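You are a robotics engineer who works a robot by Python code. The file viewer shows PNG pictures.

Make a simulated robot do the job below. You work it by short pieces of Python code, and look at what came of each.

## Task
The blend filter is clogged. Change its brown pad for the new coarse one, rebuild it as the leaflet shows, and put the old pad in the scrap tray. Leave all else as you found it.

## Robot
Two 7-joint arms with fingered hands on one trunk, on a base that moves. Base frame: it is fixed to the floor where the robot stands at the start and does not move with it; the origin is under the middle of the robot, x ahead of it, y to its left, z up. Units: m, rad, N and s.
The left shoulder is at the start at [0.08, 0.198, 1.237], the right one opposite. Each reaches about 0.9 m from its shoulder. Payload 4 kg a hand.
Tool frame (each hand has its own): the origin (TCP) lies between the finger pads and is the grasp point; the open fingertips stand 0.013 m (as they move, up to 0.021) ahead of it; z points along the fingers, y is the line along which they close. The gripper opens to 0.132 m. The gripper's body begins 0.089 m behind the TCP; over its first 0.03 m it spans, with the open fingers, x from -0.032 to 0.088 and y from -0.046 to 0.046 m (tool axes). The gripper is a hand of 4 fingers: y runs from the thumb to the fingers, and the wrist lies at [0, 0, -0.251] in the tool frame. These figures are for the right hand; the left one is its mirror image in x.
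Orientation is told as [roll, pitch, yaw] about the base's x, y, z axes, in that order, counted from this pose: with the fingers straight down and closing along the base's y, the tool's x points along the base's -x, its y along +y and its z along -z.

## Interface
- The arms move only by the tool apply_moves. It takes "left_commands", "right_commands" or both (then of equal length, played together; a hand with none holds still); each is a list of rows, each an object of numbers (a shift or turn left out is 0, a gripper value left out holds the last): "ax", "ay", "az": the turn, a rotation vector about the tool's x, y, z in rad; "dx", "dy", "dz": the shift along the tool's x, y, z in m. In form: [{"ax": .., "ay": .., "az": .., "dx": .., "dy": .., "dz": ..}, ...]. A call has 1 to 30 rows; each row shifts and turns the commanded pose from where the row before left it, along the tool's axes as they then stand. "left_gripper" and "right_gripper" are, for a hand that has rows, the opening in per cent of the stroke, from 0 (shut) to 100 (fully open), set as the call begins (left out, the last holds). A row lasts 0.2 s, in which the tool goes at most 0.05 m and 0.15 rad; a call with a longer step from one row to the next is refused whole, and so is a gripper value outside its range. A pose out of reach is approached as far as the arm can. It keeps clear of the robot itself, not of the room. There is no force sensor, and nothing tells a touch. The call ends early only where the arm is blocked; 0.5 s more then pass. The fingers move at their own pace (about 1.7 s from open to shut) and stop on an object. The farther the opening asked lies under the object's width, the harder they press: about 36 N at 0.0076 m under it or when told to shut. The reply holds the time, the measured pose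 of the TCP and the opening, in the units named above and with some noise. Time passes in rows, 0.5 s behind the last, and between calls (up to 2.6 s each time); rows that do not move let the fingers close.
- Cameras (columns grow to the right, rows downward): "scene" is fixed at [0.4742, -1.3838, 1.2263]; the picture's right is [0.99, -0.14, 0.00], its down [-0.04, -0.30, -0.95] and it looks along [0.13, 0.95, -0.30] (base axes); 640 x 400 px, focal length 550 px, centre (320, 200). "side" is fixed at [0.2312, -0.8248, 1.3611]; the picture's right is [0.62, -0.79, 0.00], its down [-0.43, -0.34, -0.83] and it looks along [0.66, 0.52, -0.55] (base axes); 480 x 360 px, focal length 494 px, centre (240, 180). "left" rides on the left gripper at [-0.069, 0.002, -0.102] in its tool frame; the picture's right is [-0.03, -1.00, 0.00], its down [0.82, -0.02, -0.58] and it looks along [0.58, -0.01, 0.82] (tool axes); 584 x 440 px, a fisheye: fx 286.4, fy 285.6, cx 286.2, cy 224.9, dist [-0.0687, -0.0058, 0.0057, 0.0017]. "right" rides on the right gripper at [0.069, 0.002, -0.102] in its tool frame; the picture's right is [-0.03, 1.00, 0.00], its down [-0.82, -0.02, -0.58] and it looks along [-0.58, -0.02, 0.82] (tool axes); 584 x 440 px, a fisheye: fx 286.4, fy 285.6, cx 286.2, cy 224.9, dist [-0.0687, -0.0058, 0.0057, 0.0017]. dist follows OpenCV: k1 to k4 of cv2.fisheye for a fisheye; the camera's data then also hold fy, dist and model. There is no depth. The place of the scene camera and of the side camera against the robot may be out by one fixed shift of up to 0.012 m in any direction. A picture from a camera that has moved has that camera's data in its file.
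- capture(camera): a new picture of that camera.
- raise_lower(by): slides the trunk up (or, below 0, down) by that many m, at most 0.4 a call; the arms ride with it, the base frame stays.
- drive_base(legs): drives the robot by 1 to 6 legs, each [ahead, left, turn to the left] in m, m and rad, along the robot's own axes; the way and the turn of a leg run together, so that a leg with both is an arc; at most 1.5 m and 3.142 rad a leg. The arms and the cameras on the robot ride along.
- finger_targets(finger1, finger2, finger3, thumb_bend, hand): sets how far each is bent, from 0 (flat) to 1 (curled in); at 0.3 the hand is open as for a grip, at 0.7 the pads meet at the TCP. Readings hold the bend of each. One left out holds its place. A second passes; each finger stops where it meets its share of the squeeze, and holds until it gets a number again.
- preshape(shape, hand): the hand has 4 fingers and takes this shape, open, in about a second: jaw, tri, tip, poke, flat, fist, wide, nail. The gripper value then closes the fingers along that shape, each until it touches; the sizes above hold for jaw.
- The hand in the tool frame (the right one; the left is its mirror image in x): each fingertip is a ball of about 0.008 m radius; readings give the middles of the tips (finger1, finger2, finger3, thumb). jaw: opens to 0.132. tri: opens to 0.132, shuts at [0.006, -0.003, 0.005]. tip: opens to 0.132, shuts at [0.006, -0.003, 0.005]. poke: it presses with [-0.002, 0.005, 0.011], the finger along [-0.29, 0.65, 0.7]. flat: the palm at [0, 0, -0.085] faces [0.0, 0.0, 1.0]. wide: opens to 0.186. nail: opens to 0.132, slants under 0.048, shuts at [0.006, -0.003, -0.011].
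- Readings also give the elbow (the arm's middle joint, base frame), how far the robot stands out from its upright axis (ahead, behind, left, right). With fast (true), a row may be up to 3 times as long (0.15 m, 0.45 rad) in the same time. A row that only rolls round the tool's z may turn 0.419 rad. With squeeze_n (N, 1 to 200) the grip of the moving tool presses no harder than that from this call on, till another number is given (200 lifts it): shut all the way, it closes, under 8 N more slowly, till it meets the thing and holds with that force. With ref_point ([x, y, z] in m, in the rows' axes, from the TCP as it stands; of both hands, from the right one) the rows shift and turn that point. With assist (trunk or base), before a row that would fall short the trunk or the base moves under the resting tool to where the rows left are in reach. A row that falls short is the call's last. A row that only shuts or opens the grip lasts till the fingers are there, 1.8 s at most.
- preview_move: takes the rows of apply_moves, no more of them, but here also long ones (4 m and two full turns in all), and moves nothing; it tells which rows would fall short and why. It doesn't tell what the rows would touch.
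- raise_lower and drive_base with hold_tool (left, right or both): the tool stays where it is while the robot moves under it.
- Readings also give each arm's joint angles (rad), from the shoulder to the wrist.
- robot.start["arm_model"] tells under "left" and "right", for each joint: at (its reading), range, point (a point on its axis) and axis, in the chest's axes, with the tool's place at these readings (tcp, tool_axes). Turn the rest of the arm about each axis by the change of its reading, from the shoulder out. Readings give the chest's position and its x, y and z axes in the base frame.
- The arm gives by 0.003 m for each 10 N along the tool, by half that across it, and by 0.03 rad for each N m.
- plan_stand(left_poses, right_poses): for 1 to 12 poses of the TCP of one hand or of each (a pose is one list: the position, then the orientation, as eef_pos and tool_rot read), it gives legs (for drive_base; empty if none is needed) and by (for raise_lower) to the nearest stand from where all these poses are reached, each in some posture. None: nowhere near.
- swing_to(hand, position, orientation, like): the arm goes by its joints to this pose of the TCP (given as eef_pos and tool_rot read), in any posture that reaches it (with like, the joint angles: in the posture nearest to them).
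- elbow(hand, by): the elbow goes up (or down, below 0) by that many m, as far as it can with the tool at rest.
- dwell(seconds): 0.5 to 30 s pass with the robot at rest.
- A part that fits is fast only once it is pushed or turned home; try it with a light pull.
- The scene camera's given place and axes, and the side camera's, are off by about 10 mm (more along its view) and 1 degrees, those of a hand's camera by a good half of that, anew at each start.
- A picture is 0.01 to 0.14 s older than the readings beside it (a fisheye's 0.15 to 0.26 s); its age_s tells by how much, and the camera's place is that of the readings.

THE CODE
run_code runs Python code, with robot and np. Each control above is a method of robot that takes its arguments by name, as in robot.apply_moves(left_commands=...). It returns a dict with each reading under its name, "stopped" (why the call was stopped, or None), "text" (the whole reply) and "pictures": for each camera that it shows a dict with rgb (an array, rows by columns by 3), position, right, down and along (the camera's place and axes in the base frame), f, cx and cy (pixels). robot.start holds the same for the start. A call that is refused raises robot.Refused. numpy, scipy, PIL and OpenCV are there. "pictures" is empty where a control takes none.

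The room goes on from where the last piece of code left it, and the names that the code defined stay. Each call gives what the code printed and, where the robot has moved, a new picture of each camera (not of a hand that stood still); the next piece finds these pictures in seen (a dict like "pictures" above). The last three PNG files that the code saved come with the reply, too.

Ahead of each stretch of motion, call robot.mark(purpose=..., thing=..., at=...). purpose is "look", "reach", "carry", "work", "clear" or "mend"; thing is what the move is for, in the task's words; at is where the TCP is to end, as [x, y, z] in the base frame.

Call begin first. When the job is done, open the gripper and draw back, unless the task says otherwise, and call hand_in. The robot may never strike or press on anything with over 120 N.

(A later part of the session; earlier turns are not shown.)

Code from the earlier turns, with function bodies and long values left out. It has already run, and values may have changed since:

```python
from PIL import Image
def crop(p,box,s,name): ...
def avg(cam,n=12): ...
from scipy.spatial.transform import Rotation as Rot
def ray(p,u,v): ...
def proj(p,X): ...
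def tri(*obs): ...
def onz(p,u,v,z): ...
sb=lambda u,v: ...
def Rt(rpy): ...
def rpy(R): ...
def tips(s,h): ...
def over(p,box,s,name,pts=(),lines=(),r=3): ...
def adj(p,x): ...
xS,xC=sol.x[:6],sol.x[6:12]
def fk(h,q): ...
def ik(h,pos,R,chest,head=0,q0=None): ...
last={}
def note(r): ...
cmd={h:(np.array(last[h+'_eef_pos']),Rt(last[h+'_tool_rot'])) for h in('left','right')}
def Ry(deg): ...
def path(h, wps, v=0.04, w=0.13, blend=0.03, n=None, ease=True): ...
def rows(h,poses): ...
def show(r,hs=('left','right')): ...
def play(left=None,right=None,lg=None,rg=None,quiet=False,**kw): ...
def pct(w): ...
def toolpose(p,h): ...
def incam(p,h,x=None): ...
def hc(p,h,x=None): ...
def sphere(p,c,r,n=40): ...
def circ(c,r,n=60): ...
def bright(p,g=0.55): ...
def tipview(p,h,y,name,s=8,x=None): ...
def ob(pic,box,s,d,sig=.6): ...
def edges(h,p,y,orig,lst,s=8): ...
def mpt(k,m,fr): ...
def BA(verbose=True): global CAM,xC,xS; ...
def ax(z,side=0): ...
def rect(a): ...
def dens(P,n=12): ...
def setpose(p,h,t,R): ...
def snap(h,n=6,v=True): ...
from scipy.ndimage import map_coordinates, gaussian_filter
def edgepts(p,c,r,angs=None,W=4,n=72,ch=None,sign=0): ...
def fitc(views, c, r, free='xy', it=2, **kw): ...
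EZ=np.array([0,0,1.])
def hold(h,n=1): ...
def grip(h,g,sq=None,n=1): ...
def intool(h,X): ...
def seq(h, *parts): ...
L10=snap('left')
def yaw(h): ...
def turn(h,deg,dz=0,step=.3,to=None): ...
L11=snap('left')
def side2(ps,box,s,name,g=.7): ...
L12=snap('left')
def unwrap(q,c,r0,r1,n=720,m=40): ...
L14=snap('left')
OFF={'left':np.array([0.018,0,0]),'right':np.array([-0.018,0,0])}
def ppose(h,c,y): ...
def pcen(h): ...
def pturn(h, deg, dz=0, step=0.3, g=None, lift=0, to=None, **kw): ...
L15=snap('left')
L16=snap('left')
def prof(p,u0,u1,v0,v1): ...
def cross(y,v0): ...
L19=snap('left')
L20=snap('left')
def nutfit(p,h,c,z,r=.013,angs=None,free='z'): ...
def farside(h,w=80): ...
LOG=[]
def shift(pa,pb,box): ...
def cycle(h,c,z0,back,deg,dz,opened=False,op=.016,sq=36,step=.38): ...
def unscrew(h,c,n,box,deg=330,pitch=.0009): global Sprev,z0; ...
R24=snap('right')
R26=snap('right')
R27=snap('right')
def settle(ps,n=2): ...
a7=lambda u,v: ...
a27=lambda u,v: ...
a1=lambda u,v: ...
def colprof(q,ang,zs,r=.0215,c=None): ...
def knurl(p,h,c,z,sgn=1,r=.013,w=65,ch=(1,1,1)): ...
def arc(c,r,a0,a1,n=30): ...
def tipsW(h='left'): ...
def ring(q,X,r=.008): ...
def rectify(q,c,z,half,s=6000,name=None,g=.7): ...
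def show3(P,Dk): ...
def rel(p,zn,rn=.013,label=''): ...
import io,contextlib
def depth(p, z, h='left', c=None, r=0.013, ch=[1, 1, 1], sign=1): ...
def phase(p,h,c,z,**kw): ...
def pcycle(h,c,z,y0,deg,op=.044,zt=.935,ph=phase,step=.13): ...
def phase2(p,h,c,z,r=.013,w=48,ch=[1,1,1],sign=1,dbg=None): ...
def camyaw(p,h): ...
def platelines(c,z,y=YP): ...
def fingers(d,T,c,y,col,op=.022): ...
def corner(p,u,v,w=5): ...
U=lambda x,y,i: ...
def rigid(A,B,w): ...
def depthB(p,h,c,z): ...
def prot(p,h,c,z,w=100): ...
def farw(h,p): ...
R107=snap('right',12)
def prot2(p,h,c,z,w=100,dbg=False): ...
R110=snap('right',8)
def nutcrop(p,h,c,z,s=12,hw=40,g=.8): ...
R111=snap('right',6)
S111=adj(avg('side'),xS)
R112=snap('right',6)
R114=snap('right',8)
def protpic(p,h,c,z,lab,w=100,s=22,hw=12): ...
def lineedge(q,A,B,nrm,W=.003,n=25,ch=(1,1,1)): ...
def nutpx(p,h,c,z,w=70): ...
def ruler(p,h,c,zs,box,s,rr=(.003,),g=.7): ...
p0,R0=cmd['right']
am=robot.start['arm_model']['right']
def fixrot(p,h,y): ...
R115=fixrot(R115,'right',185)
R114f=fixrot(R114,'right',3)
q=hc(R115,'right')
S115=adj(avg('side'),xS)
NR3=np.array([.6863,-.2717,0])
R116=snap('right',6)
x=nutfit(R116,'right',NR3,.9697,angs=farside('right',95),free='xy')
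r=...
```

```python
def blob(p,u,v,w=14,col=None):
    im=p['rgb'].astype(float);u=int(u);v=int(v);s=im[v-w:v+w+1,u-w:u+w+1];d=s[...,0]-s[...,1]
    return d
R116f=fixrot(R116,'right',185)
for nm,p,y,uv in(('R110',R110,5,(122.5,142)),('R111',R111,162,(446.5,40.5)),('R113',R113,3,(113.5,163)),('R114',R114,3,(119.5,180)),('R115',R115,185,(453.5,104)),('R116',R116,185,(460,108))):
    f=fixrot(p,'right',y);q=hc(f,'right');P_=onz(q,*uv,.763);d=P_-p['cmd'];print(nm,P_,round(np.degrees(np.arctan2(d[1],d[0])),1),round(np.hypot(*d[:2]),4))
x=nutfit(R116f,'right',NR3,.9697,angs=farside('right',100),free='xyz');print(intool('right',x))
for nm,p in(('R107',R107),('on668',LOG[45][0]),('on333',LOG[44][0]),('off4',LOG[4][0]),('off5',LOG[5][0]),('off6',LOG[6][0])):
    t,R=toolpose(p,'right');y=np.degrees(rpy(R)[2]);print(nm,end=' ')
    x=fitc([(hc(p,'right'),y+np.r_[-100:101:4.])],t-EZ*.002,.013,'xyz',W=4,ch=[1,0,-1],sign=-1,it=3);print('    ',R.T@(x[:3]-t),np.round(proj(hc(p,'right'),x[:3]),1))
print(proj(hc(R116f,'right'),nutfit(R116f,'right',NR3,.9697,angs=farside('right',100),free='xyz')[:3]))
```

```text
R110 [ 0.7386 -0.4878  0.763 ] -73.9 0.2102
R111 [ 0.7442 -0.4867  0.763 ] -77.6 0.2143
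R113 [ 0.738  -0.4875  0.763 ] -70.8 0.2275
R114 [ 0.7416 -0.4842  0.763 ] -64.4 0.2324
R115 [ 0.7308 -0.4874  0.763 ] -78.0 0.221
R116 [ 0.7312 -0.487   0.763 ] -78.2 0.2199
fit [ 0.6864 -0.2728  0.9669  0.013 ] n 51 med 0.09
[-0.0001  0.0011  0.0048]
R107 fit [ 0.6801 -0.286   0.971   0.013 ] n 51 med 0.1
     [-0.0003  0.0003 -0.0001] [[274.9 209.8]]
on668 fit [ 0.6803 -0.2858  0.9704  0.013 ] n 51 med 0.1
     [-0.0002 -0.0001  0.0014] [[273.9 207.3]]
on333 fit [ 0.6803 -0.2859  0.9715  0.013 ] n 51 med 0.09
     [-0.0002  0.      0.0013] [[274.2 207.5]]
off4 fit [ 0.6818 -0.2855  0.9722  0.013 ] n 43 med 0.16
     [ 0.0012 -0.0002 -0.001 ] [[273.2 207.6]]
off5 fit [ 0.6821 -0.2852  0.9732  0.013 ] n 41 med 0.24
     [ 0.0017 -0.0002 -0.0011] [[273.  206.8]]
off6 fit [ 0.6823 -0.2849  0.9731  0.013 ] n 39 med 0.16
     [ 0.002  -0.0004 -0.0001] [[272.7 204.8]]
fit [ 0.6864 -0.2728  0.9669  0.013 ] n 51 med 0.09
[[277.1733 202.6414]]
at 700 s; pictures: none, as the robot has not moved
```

```python
NR3=np.array([.6864,-.2722,0]);zc=.9692
robot.mark(purpose='work',thing='right brass nut',at=(NR3+EZ*zc).tolist())
r=play(right=settle([(NR3+EZ*zc,cmd['right'][1])],1)+[],rg=0,squeeze_n=36,quiet=True);print(r['right_fingertips'])
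R117=fixrot(snap('right',5),'right',185)
r=play(right=settle(turn('right',-52.5,dz=-.0001,step=.25),1));R118=fixrot(snap('right',6),'right',132.5)
print(r['right_fingertips'])
for p in(R116f,R117,R118):
    t,R=toolpose(p,'right');y=np.degrees(rpy(R)[2])
    x=fitc([(hc(p,'right'),y+np.r_[-100:101:4.])],NR3+EZ*.9672,.013,'xyz',W=4,ch=[1,0,-1],sign=-1,it=3);print('    ',R.T@(x[:3]-t),phase2(p,'right',NR3,.9672),phase(p,'right',NR3,.9672),prot2(p,'right',NR3,.9672))
side2([R116f,R117,R118],(230,160,325,255),5.5,'a.png',g=.8)
```

```text
[[0.017, 0.0092, 0.0064], [-0.0183, 0.0099, 0.0061], [-0.018, -0.009, 0.0047], [0.0181, -0.0075, 0.0058]]
right cam-cmd [0.001  0.0013 0.0025] read-cmd [0.0006 0.0015 0.0023] mean [-0.0001  0.0008  0.0017] rot err [-0.0005 -0.      0.0244]
t 702.7 stopped None chest [0.211, -0.0372, 1.3555]
  right [0.6868, -0.2716, 0.9713] [-0.001, -0.003, 2.359] w 0.0002 cmd [ 0.6864 -0.2722  0.9691] q [0.222, -0.442, 1.395, 1.026, 2.07, 2.613, -1.984]
right cam-cmd [-0.     -0.0009  0.0013] read-cmd [0.0004 0.0006 0.0022] mean [-0.0001  0.0005  0.0019] rot err [0.0019 0.0018 0.02  ]
[[0.0182, 0.0031, 0.003], [-0.0186, 0.0029, 0.0032], [-0.0181, -0.0029, 0.0029], [0.0191, -0.003, 0.0035]]
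fit [ 0.6863 -0.2728  0.9669  0.013 ] n 51 med 0.09
     [-0.0001  0.0011  0.0048] (14.6, 0.033, -0.01) (np.float64(3.0), np.float64(0.037)) 1.99
fit [ 0.6867 -0.2726  0.9684  0.013 ] n 51 med 0.14
     [0.0003 0.0005 0.0008] (6.5, 0.079, -0.07) (np.float64(1.9), np.float64(0.029)) 1.61
fit [ 0.6872 -0.2727  0.9709  0.013 ] n 46 med 0.12
     [ 0.0009 -0.0002 -0.0018] (15.0, 0.009, -0.0) (np.float64(13.7), np.float64(0.015)) 2.07
at 703 s; pictures: scene, right, side, a.png
```

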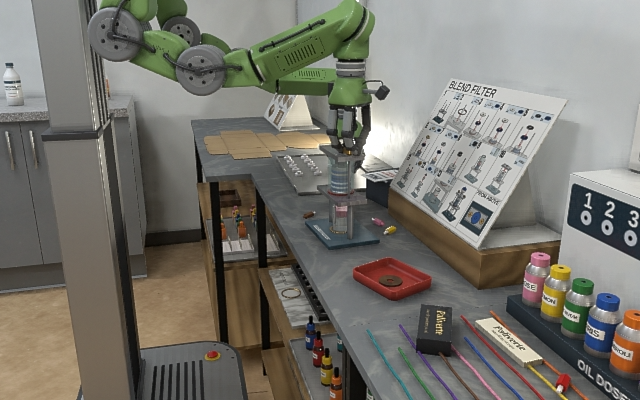

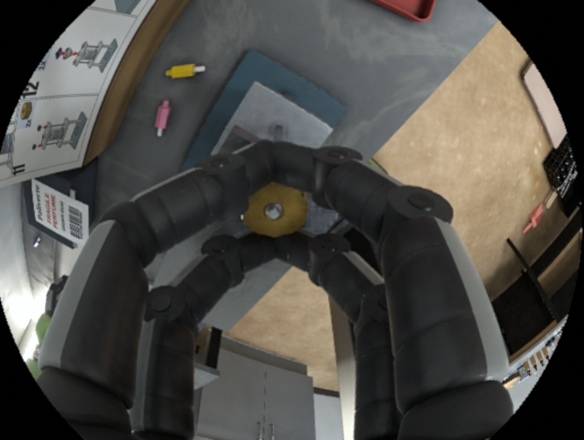

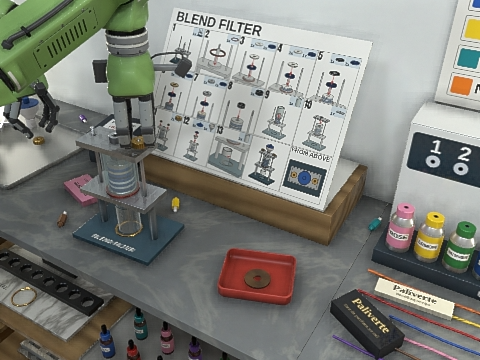

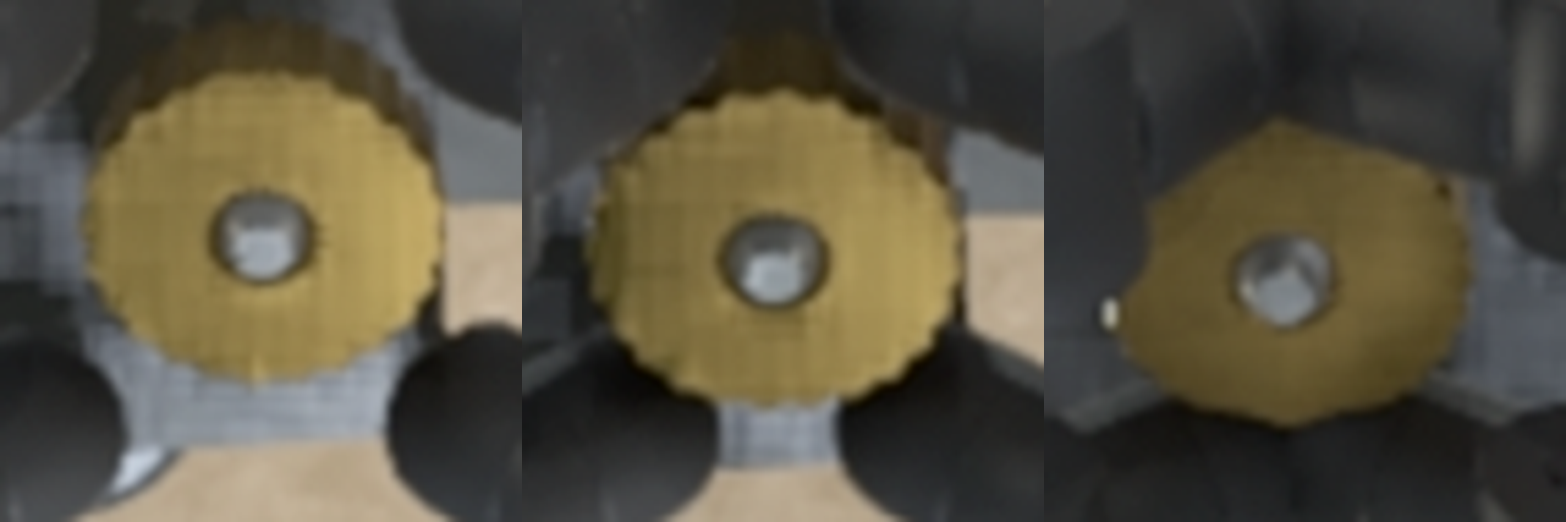

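```python
S118=adj(avg('side'),xS)
print([np.round(shift(S115,S118,b),2) for b in((68,225,90,245),(130,250,160,270),(165,215,190,240),(76,178,98,200),(140,180,170,215))])
def fk(h,q,r):
    am=robot.start['arm_model'][h];Tm=np.eye(4)
    for a,pt,ax,qq in zip(am['at'],am['point'],am['axis'],q):
        Rr=Rot.from_rotvec(np.array(ax)*(qq-a)).as_matrix();M=np.eye(4);M[:3,:3]=Rr;M[:3,3]=np.array(pt)-Rr@np.array(pt);Tm=Tm@M
    return Tm[:3,:3]@np.array(am['tcp'])+Tm[:3,3],Tm[:3,:3]@np.array(am['tool_axes']).T
print([k for k in last.keys()]);print(last['text'][:1500])
```

```text
[array([ 0.02, -0.01], dtype=float32), array([ 0.01, -0.03], dtype=float32), array([-0.01,  0.01], dtype=float32), array([0.08, 0.01], dtype=float32), array([-0.02, -0.02], dtype=float32)]
['stopped', 't', 'left_eef_pos', 'left_tool_rot', 'left_grip_width', 'left_shape', 'left_bend', 'left_fingertips', 'left_joint angles', 'left_elbow', 'right_eef_pos', 'right_tool_rot', 'right_grip_width', 'right_shape', 'right_bend', 'right_fingertips', 'right_joint angles', 'right_elbow', 'trunk travel left (down, up)', 'robot x, y, heading', 'stands out', 'chest position', 'chest axes', 'arm_model', "left joints allow a turn about the tool's z of", "right joints allow a turn about the tool's z of"]
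Traceback (most recent call last):
  File "code194", line 9, in <module>
    print([k for k in last.keys()]);print(last['text'][:1500])
                                          ~~~~^^^^^^^^
KeyError: 'text'
at 703 s; pictures: none, as the robot has not moved
```

```python
print({k:last[k] for k in last if k not in('arm_model',)})
Ac=np.array(last['chest axes'],float);pc=np.array(last['chest position'])
for h in('right','left'):
    t,R=fk(h,last[h+'_joint angles'],last)
    for A_,RR in((Ac.T,R),(Ac.T,R@np.array(robot.start['arm_model'][h]['tool_axes'])@np.array(robot.start['arm_model'][h]['tool_axes']))):
        print(h,pc+A_@t-cmd[h][0],np.degrees(rpy(A_@RR)),yaw(h))
```

```text
{'stopped': None, 't': 702.7, 'left_eef_pos': [0.7661, 0.2042, 0.8074], 'left_tool_rot': [-0.001, 0.001, -1.714], 'left_grip_width': 0.0306, 'left_shape': 'jaw', 'left_bend': [0.61, 0.61, 0.61, 0.6], 'left_fingertips': [[-0.0176, 0.0233, 0.0049], [0.0177, 0.0227, 0.0052], [0.0184, -0.0233, 0.0048], [-0.0174, -0.0234, 0.0053]], 'left_joint angles': [-0.024, 0.255, 0.625, 0.637, 2.562, 1.836, 2.346], 'left_elbow': [0.4607, 0.183, 1.1129], 'right_eef_pos': [0.6868, -0.2716, 0.9713], 'right_tool_rot': [-0.001, -0.003, 2.359], 'right_grip_width': 0.0002, 'right_shape': 'jaw', 'right_bend': [0.73, 0.73, 0.72, 0.71], 'right_fingertips': [[0.0182, 0.0031, 0.003], [-0.0186, 0.0029, 0.0032], [-0.0181, -0.0029, 0.0029], [0.0191, -0.003, 0.0035]], 'right_joint angles': [0.222, -0.442, 1.395, 1.026, 2.07, 2.613, -1.984], 'right_elbow': [0.3922, -0.2348, 1.137], 'trunk travel left (down, up)': [-0.762, 0.078], 'robot x, y, heading': [0.2057, -0.0367, 0.1], 'stands out': [0.645, 0.275, 0.275, 0.362], 'chest position': [0.211, -0.0372, 1.3555], 'chest axes': [[0.9951, 0.0984, -0.0023], [-0.0984, 0.9951, 0.0002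], [0.0024, 0.0, 1.0]], "left joints allow a turn about the tool's z of": [5.411, -0.698], "right joints allow a turn about the tool's z of": [5.061, -1.047]}
right [-0.0014  0.0011  0.0035] [ -0.0496  -0.1182 132.098 ] 132.49999999999994
right [-0.0014  0.0011  0.0035] [ -0.0689   0.248  132.0978] 132.49999999999994
left [-0.0007  0.0003  0.0046] [  -0.0372   -0.0424 -101.1289] -101.00000000000009
left [-0.0007  0.0003  0.0046] [  -0.0525    0.2494 -101.1289] -101.00000000000009
at 703 s; pictures: none, as the robot has not moved
```

```python
import types
def gl(code):
    s=set(code.co_names)
    for k in code.co_consts:
        if isinstance(k,types.CodeType): s|=gl(k)
    return s
use={}
for n_,f_ in list(globals().items()):
    if isinstance(f_,types.FunctionType) and f_.__globals__ is globals():
        for g_ in gl(f_.__code__):
            if g_ in globals() and not callable(globals()[g_]) and not isinstance(globals()[g_],types.ModuleType): use.setdefault(g_,[]).append(n_)
print({k:v[:5] for k,v in use.items()})
print(R0);R0=np.diag([-1.,1,-1])
print(yaw('left'),yaw('right'),Rt([0,0,0]),np.degrees(rpy(Rt([.1,.2,.3]))))
```

```text
{'robot': ['avg', 'fk', 'play', 'pturn'], 'S0': ['sb', 'BA', 'unscrew'], 'R0': ['Rt', 'rpy'], 'x': ['ik', 'BA', 'fitc'], 'AM': ['ik'], 'items': ['note', 'ob', 'edges', 'BA', 'knurl'], 'last': ['note', 'snap', 'tipsW'], 'cmd': ['path', 'rows', 'show', 'play', 'snap'], 'CT': ['toolpose', 'incam', 'setpose'], 'xH': ['incam', 'BA'], 'OBS': ['ob', 'BA'], 'EDG': ['edges', 'BA'], 'MP': ['BA', 'ax', 'rect'], 'C0': ['BA'], 'KN': ['BA'], 'xC': ['BA'], 'FREE': ['BA'], 'xS': ['BA', 'unscrew'], 'CAM': ['BA'], 'PIC': ['BA'], 'RES': ['snap', 'cycle'], 'EZ': ['turn', 'pturn', 'nutfit', 'cycle', 'unscrew'], 'OFF': ['ppose', 'pcen', 'pturn'], 'LOG':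 ['cycle', 'unscrew'], 'z0': ['unscrew'], 'Sprev': ['unscrew'], 'q7': ['a7'], 'q27': ['a27'], 'q1': ['a1'], 'qs': ['show3'], 'qr': ['show3'], 'AXN': ['rel', 'depth']}
[[-0.9986 -0.0523  0.    ]
 [-0.0523  0.9986  0.    ]
 [ 0.      0.     -1.    ]]
-98.00000000000011 135.49999999999994 [[-1.  0.  0.]
 [ 0.  1.  0.]
 [ 0.  0. -1.]] [ 5.7296 11.4592 17.1887]
at 703 s; pictures: none, as the robot has not moved
```

```python
def depthof(p,h,off=0.):
    # how far the nut's top lies under the TCP, from the rim's size and from its place if it is on the turning axis
    q=hc(p,h);t,R=toolpose(p,h);y=np.degrees(rpy(R)[2])+(180 if h=='left' else 0);c_=t+R@(OFF[h]*off)
    with contextlib.redirect_stdout(io.StringIO()):
        x=fitc([(q,y+np.r_[-100:101:4.])],c_-EZ*.002,.013,'xyz',W=5,ch=[1,0,-1],sign=-1,it=3)
        x2=fitc([(q,y+np.r_[-56:57:3.])],c_-EZ*.002,.013,'xy',W=5,ch=[1,0,-1],sign=-1,it=3)
    o,d=ray(q,*proj(q,x2[:3])[0]);o=R.T@(o-c_);d=R.T@d;P_=o-d*o[0]/d[0]
    return np.round(R.T@(x[:3]-c_)*1000,1),np.round(P_[1:]*1000,1)
for nm,p,h,of in[('L10',L10,'left',0),('L11',L11,'left',0),('L12',L12,'left',0),('L14',L14,'left',0),('L15',L15,'left',1),('L16',L16,'left',1),('L19',L19,'left',0),('L20',L20,'left',0)]+[('Loff%d%s'%(i,'ab'[j]),LOG[i][j],'left',0) for i in range(4) for j in(0,1)]+[('R24',R24,'right',1),('R26',R26,'right',1),('R27',R27,'right',1)]+[('R%d%s'%(i,'ab'[j]),LOG[i][j],'right',0) for i in(4,5,6,44,45) for j in(0,1)]+[('R107',R107,'right',0),('R111',R111,'right',1),('R112',R112,'right',1),('R116',R116f,'right',0),('R117',R117,'right',0),('R118',R118,'right',0)]:
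    try: print(nm,round(p['cmd'][2],4),*depthof(p,h,of))
    except Exception as e: print(nm,'-')
W=Image.new('RGB',(528*3,528))
for i,(p,lab) in enumerate(((R116f,'R116'),(R117,'R117'),(R118,'R118'))): W.paste(protpic(p,'right',NR3,.969,lab,w=60),(528*i,0))
W.save('a.png')
side2([S115,S118],(95,110,175,170),10,'b.png',g=.8)
```

```text
L10 0.9715 [1.3 0.4 3. ] [0.5 1.3]
L11 0.9718 [-1.8  0.1 -0.6] [-0.   1.5]
L12 0.9725 [0.3 0.4 2.3] [0.5 2.1]
L14 0.9725 [1.6 0.3 3.4] [0.4 1.4]
L15 0.9715 [6.4 0.1 6.4] [ 0.2 -0.3]
L16 0.972 [3.7 0.2 3.6] [ 0.2 -0.4]
L19 0.972 [-0.5  0.3  1.3] [0.2 1.9]
L20 0.973 [-1.   0.4  0.2] [0.5 1.2]
Loff0a 0.973 [-0.8  0.5  1.7] [0.5 2.9]
Loff0b 0.9755 [-1.  -0.1  1.6] [-0.2  3.1]
Loff1a 0.9735 [-0.9  0.5  1.4] [0.4 2.6]
Loff1b 0.9765 [-1.   0.2  0.7] [0.2 1.9]
Loff2a 0.9744 [-0.8  1.2 -0.5] [1.2 0.2]
Loff2b 0.9774 [ 1.  -0.5  2.9] [-0.5  1.7]
Loff3a 0.9752 [0.9 0.1 2.5] [0.1 1.3]
Loff3b 0.9782 [0.3 0.5 1.7] [0.5 1.1]
R24 0.972 [-1.2 -0.2  7.9] [-0.2  7.5]
R26 0.9703 [-5.8 -0.   5.9] [ 0.2 -0.3]
R27 0.9708 [-4.9 -0.3  4.6] [ 0.  -0.7]
R4a 0.9712 [ 1.  -0.2 -0.8] [ 0.7 -0.1]
R4b 0.9722 [-1.  -1.2  3. ] [-1.   1.8]
R5a 0.9721 [ 1.6 -0.3 -0.9] [0.4 0.4]
R5b 0.9731 [-1.9 -1.1  4.9] [-1.   2.7]
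R6a 0.973 [ 1.7 -0.4  0.2] [0.9 1.5]
R6b 0.976 [ 0.4 -0.7  3.1] [-0.1  5.3]
R44a 0.9728 [-0.3  0.   1.4] [0.1 0.8]
R44b 0.9716 [-3.8  0.3  3.4] [ 2.3 -2.2]
R45a 0.9719 [-0.3 -0.1  1.5] [0.1 1. ]
R45b 0.9707 [-2.6  0.3  1.4] [ 1.9 -3.6]
R107 0.9709 [-0.5  0.3  0. ] [ 0.4 -1.2]
R111 0.9703 [0.9 0.1 0.5] [0.1 1.3]
R112 0.9703 [ 0.2 -0.2  0.5] [-0.3  0.4]
R116 0.9717 [0.  1.2 4.6] [1.2 5.3]
R117 0.9692 [0.4 0.5 0.6] [0.6 0.9]
R118 0.9691 [ 0.8 -0.2 -1.7] [-0.2 -1.3]
at 703 s; pictures: a.png, b.png
```

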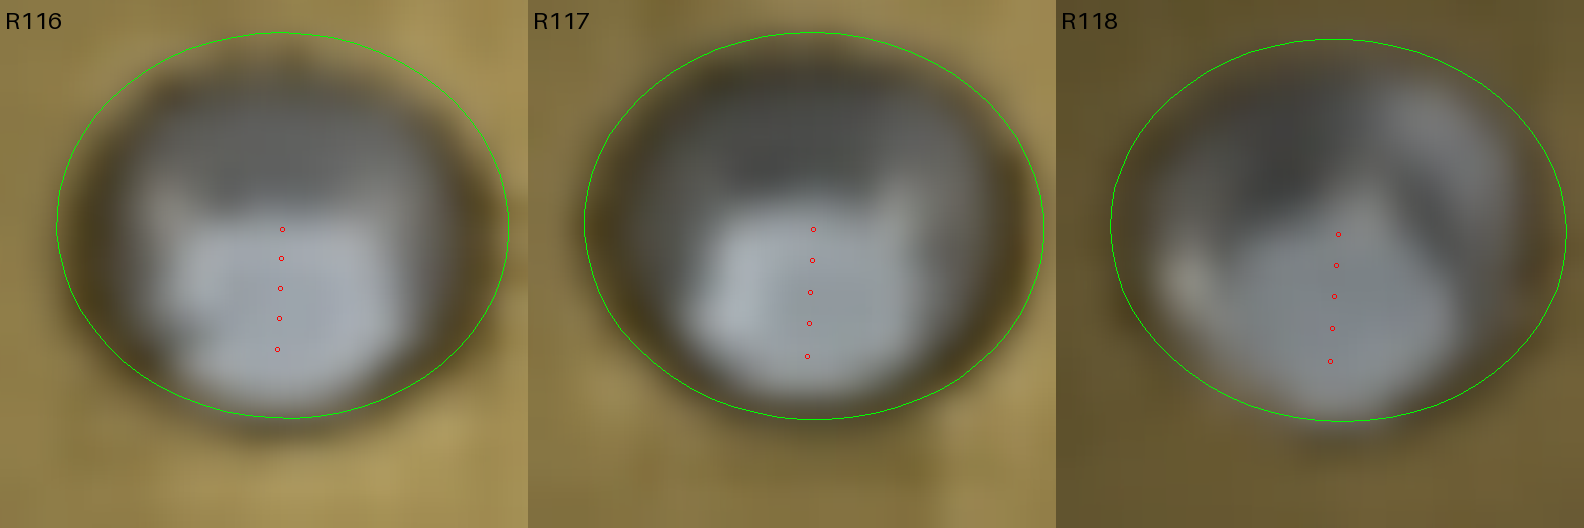

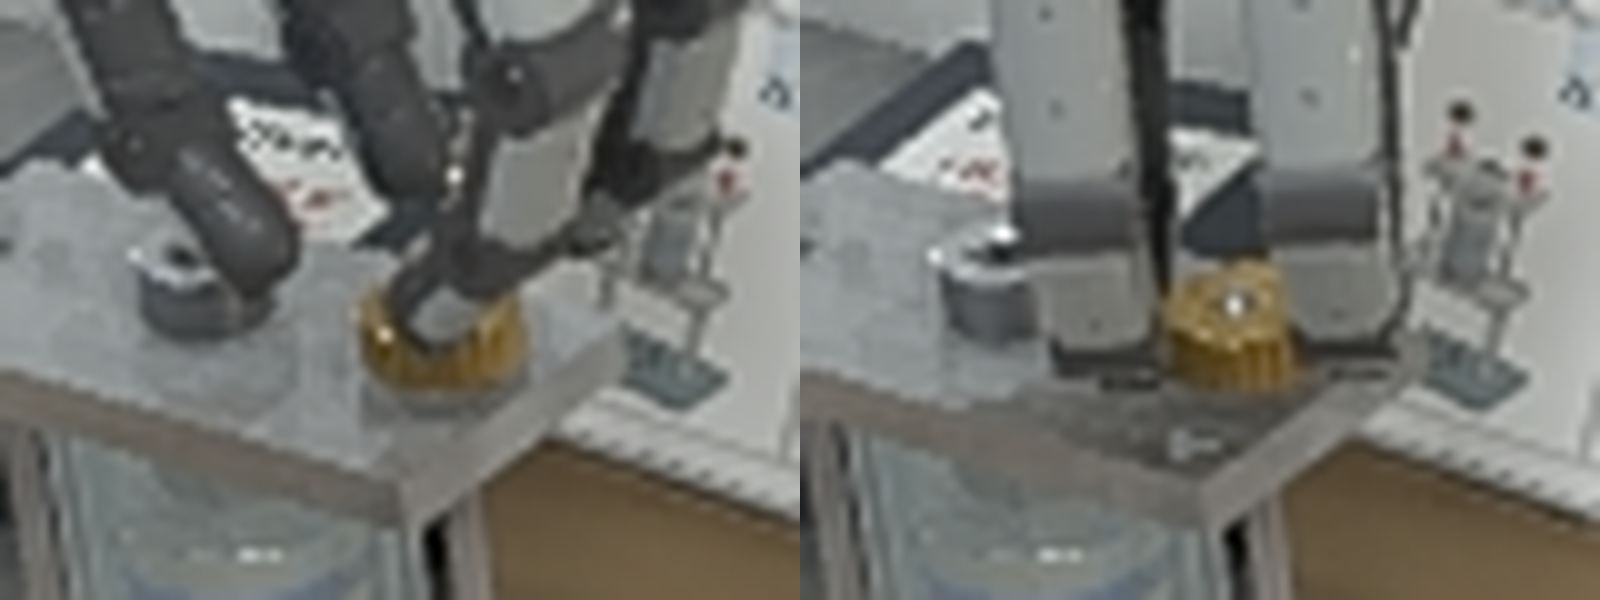

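```python
def report(h,c,z,nm=None,off=0,n=6):
    p=snap(h,n,v=False);t,R=toolpose(p,h);S=adj(avg('side',6),xS)
    try: pr_=prot2(p,h,c,z)
    except Exception: pr_=None
    try: dp=depthof(p,h,off)
    except Exception: dp=None
    print(' read-cmd',np.round((np.array(last[h+'_eef_pos'])-cmd[h][0])*1000,1),'tips',np.round(np.array(last[h+'_fingertips'])[:,1]*1000,1),'prot',pr_,'depth',dp)
    print(' stand',[np.round(shift(SREF,S,b),2).tolist() for b in((68,225,90,245),(130,250,160,270),(76,178,98,200),(140,180,170,215))])
    return p,S
SREF=S118
r=play(right=settle(turn('right',-130,dz=.0008,step=.36),1));R119,S119=report('right',NR3,.9695)
W=Image.new('RGB',(1128,600));W.paste(protpic(R119,'right',NR3,.9695,'R119',w=60),(0,0));W.paste(nutcrop(R119,'right',NR3,.9695,5,hw=60),(528,0));W.save('a.png')
```

```text
t 705.0 stopped None chest [0.2116, -0.0377, 1.3549]
  right [0.6871, -0.2711, 0.9714] [0.003, 0.001, 0.094] w 0.0002 cmd [ 0.6864 -0.2722  0.9699] q [0.22, -0.405, 1.314, 1.105, 1.998, 2.697, 0.211]
 read-cmd [0.7 1.1 1.5] tips [ 3.1  2.9 -2.9 -3. ] prot 2.93 depth (array([ 1.8, -0. , -2.3]), array([ 0.2, -0.5]))
 stand [[-0.009999999776482582, 0.05000000074505806], [-0.10000000149011612, -0.029999999329447746], [-0.009999999776482582, 0.05999999865889549], [-0.019999999552965164, -0.03999999910593033]]
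at 705 s; pictures: scene, right, side, a.png
```

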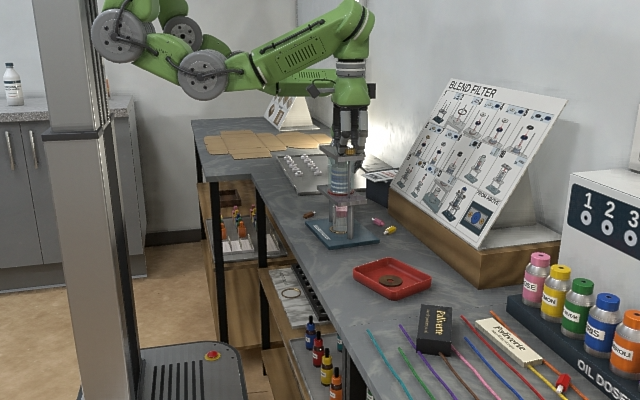

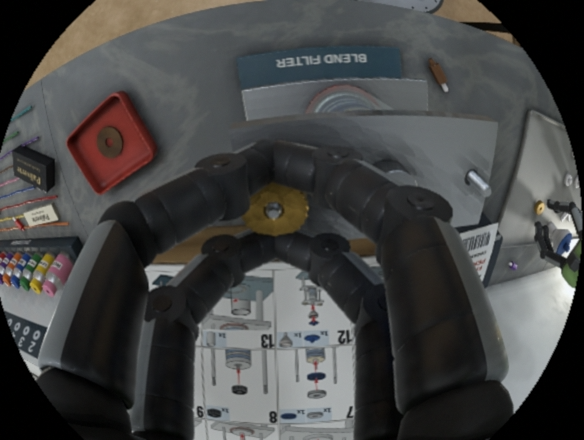

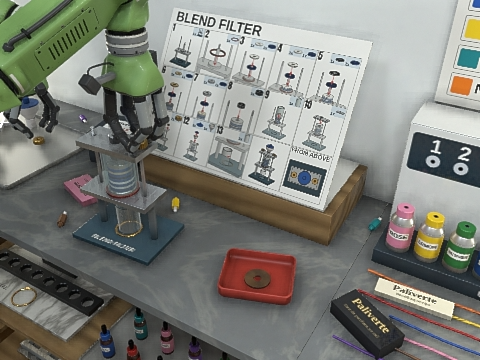

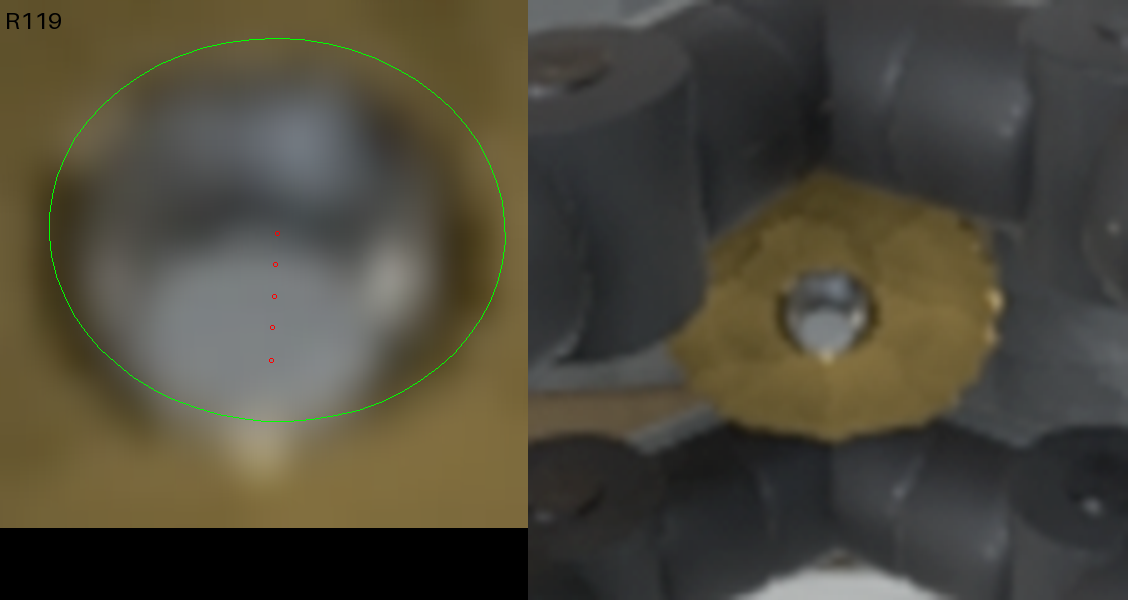

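```python
R119b=snap('right',24,v=False)
def enh(p,box,s):
    im=Image.fromarray(p['rgb']).crop(box).resize(((box[2]-box[0])*s,(box[3]-box[1])*s),Image.BICUBIC);a_=np.array(im).astype(float);lo,hi=np.percentile(a_,[1,99.5]);return Image.fromarray(np.clip((a_-lo)/(hi-lo)*255,0,255).astype(np.uint8))
W=Image.new('RGB',(1600,1400))
for i,p in enumerate((R117,R118,R119b,R107)): W.paste(enh(p,(235,175,315,245),10),(800*(i%2),700*(i//2)))
W.save('a.png')
```

```text
at 705 s; pictures: a.png
```

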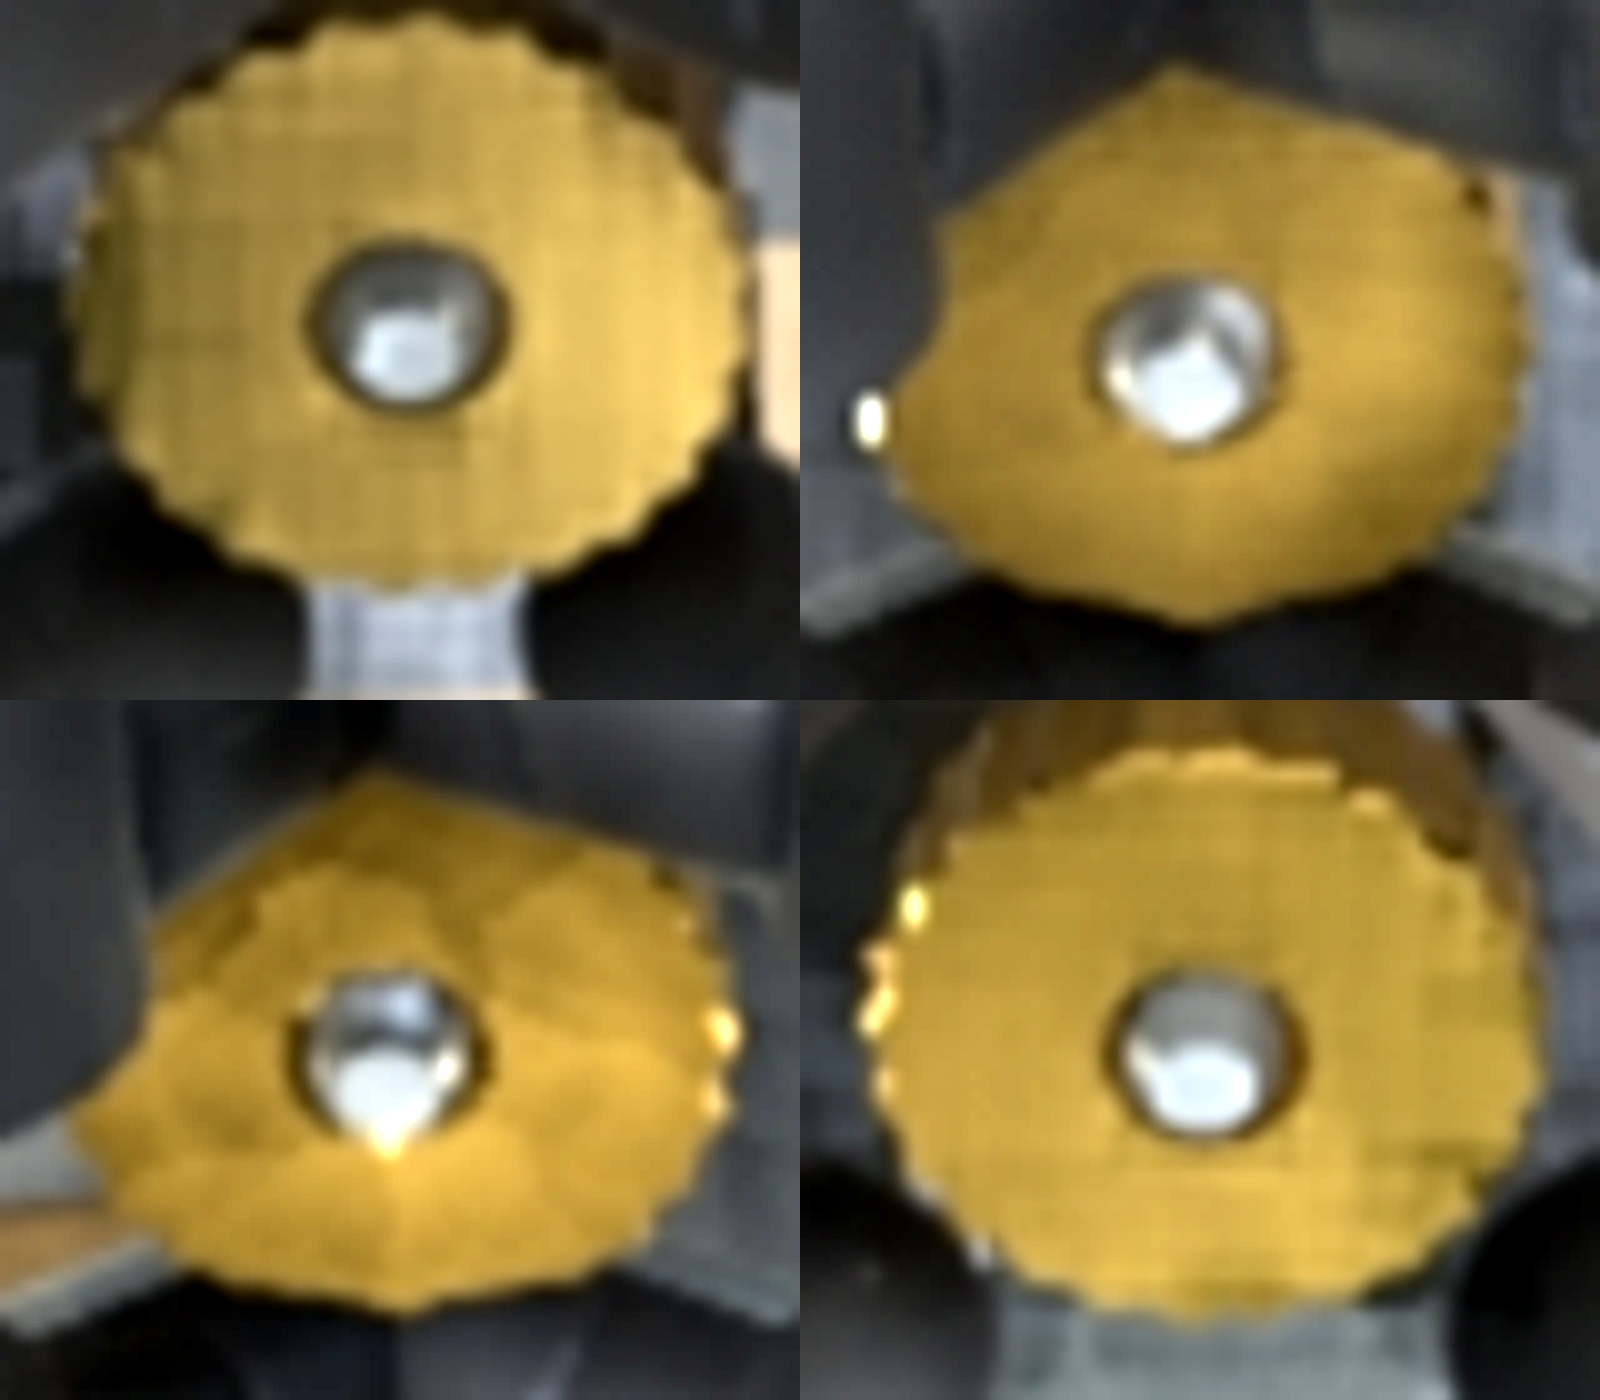

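```python
r=play(right=settle(turn('right',-148,dz=.0003,step=.36),1));R120,S120=report('right',NR3,.969,n=10)
W=Image.new('RGB',(1600,700))
for i,p in enumerate((R119b,R120)): W.paste(enh(p,(235,175,315,245),10),(800*(i%2),700*(i//2)))
W.save('a.png')
```

```text
t 707.3 stopped None chest [0.2118, -0.0377, 1.3549]
  right [0.687, -0.2715, 0.9712] [-0.003, 0.0, -2.491] w 0.0002 cmd [ 0.6864 -0.2722  0.9702] q [0.223, -0.333, 1.171, 1.229, 1.833, 2.88, 2.627]
 read-cmd [0.6 0.7 1. ] tips [ 3.1  2.9 -2.9 -3. ] prot 3.94 depth (array([ 0.3,  0.4, -1. ]), array([ 0.5, -1.2]))
 stand [[-0.019999999552965164, 0.05999999865889549], [-0.09000000357627869, -0.019999999552965164], [-0.029999999329447746, 0.05000000074505806], [-0.05000000074505806, -0.019999999552965164]]
at 707 s; pictures: scene, right, side, a.png
```

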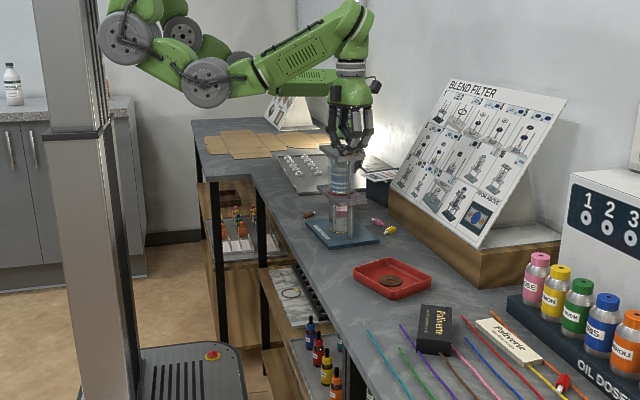

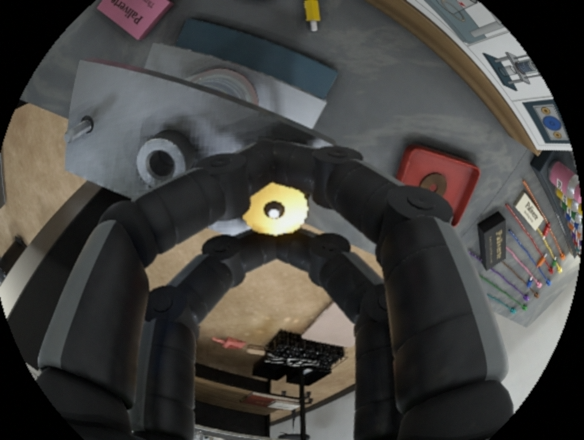

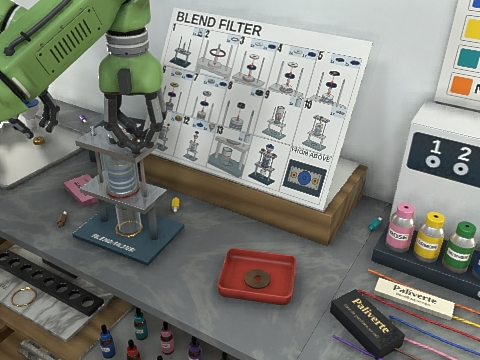

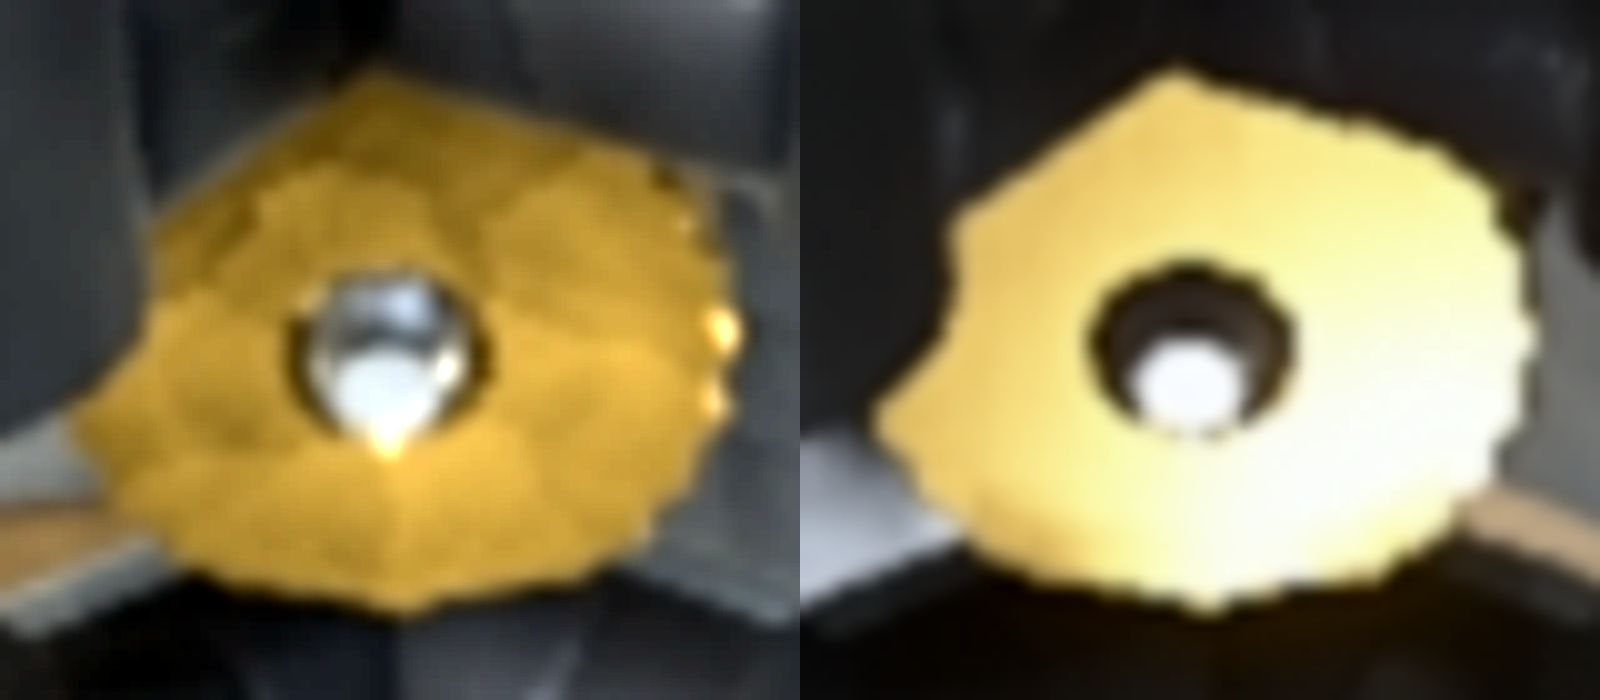

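```python
pz,Rz=cmd['right']
robot.mark(purpose='work',thing='right brass nut',at=(NR3+EZ*.9745).tolist())
r=play(right=[(pz+EZ*.002,Rz)],quiet=True)
r=play(right=settle([(pz+EZ*.0045,Rz)],1),rg=pct(.020));R121,S121=report('right',NR3,.969,n=6)
W=Image.new('RGB',(1600,700))
for i,p in enumerate((LOG[4][0],R121)): W.paste(enh(p,(235,172,315,242),10),(800*(i%2),700*(i//2)))
W.save('a.png')
```

```text
t 708.6 stopped None chest [0.2099, -0.0372, 1.3557]
  right [0.6861, -0.2714, 0.9771] [-0.003, 0.0, -2.49] w 0.0208 cmd [ 0.6864 -0.2722  0.9747] q [0.222, -0.346, 1.213, 1.199, 1.831, 2.882, 2.625]
 read-cmd [-0.3  0.8  2.4] tips [ 18.8  17.7 -17.7 -19.5] prot 2.97 depth (array([-8.8,  1.1, 14.7]), array([3.1, 5.8]))
 stand [[-0.009999999776482582, 0.019999999552965164], [-0.009999999776482582, 0.019999999552965164], [-0.05000000074505806, 0.05999999865889549], [-0.019999999552965164, 0.019999999552965164]]
at 709 s; pictures: scene, right, side, a.png
```

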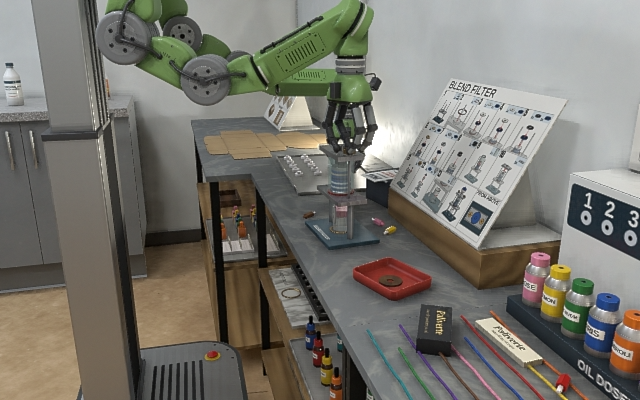

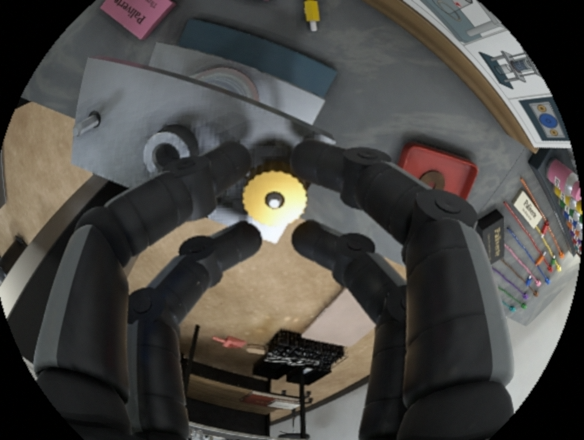

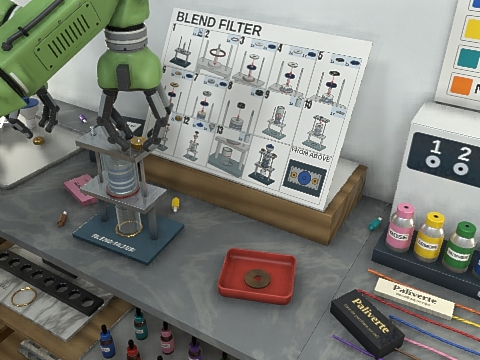

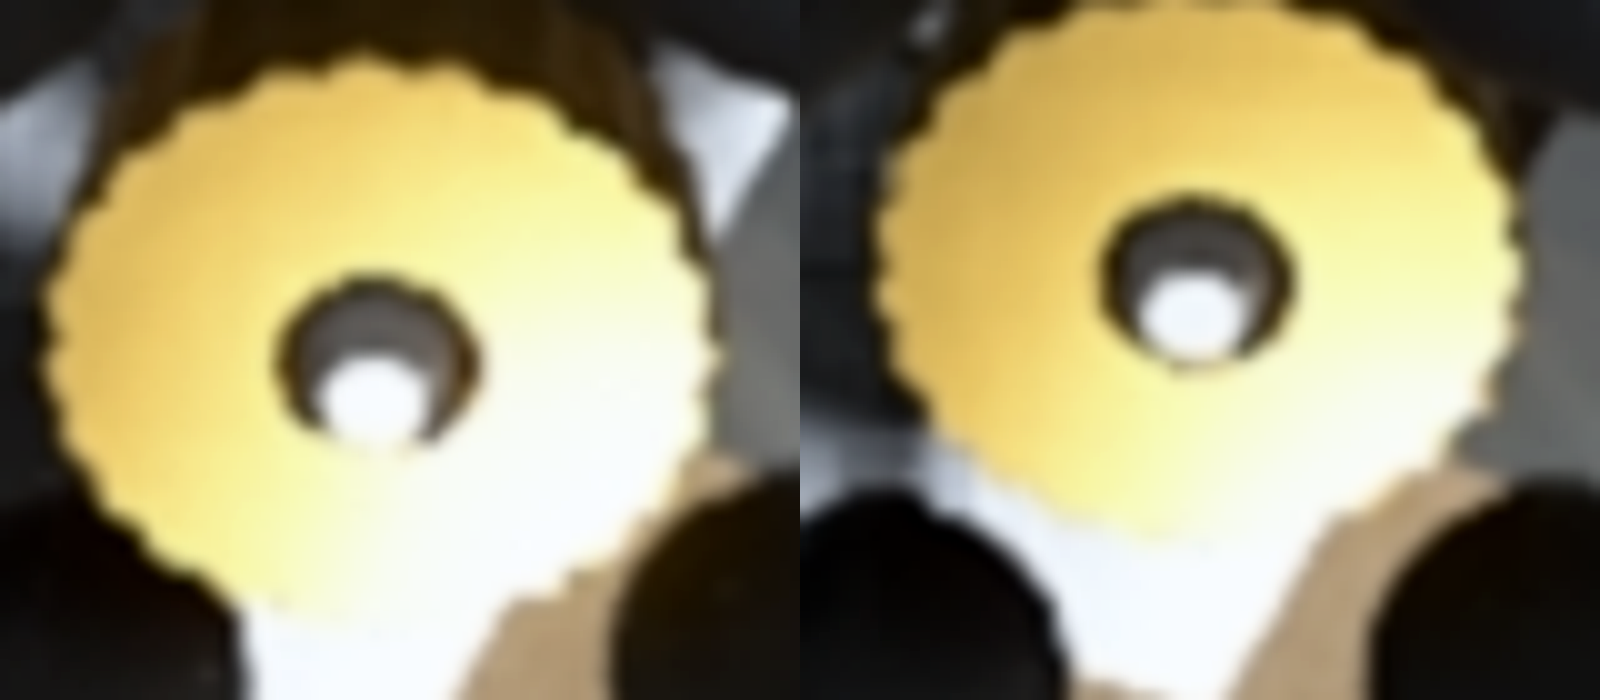

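```python
def teeth(p,h,c,z,rel=np.r_[50:112:.25],both=True):
    # knurl phase in the base frame (mod 15), from the rim at the two sides that the fingers leave free
    q=hc(p,h);t,R=toolpose(p,h);y=np.degrees(rpy(R)[2])+(180 if h=='left' else 0)
    im=p['rgb'].astype(float);g=im[...,0]-im[...,2]
    # centre from the dark ring round the rod
    with contextlib.redirect_stdout(io.StringIO()):
        x=fitc([(q,y+np.r_[-100:101:3.])],c*[1,1,0]+EZ*z,.013,'xy',W=4,ch=[1,0,-1],sign=-1,it=3)
    out=[]
    for sg in(1,-1):
        an=y+sg*rel;tt=np.radians(an);rr=np.linspace(.0118,.0142,17)
        X=x[:3]+np.stack([np.outer(rr,np.cos(tt)),np.outer(rr,np.sin(tt)),np.zeros((17,len(tt)))],-1);uv=proj(q,X.reshape(-1,3))
        A_=map_coordinates(im.mean(2),[uv[:,1],uv[:,0]],order=3).reshape(17,-1);lo=gaussian_filter(A_[0],20);hi=gaussian_filter(A_[-1],20)
        s=((hi-A_)/(hi-lo+1e-6)).clip(-.5,1.5).mean(0);s-=gaussian_filter(s,30);w_=np.hanning(len(s))**.5*np.minimum(np.abs(hi-lo)/25,1)
        o=np.sum(w_*s*np.exp(24j*tt))/w_.sum();ph=np.degrees(np.angle(o))/24;out.append((round(float(ph%15),1),round(float((ph-y)%15),1),round(float(abs(o)),3)))
    return out
pz,Rz=cmd['right']
r=play(right=turn('right',170-yaw('right'),step=.41),quiet=True)
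pz,Rz=cmd['right']
r=play(right=[(NR3+EZ*.9705,Rz)]*2,rg=0,squeeze_n=36,quiet=True)
r=play(right=settle(turn('right',-20,step=.25),1),quiet=True);R122,S122=report('right',NR3,.969,n=6)
print(yaw('right'),teeth(R122,'right',NR3,.969))
W=Image.new('RGB',(1600,700))
for i,p in enumerate((R118,R122)): W.paste(enh(p,(235,172,315,242),10),(800*(i%2),700*(i//2)))
W.save('a.png')
```

```text
read-cmd [0.6 0.1 2.6] tips [ 4.1  6.2 -3.6 -3. ] prot 3.28 depth (array([ 0.5, -0.2,  0.3]), array([-0.1,  0.7]))
 stand [[0.0, 0.019999999552965164], [-0.009999999776482582, -0.029999999329447746], [-0.03999999910593033, -0.03999999910593033], [0.019999999552965164, -0.0]]
150.0 [(13.8, 13.9, 0.092), (0.3, 0.4, 0.06)]
at 715 s; pictures: scene, right, side, a.png
```

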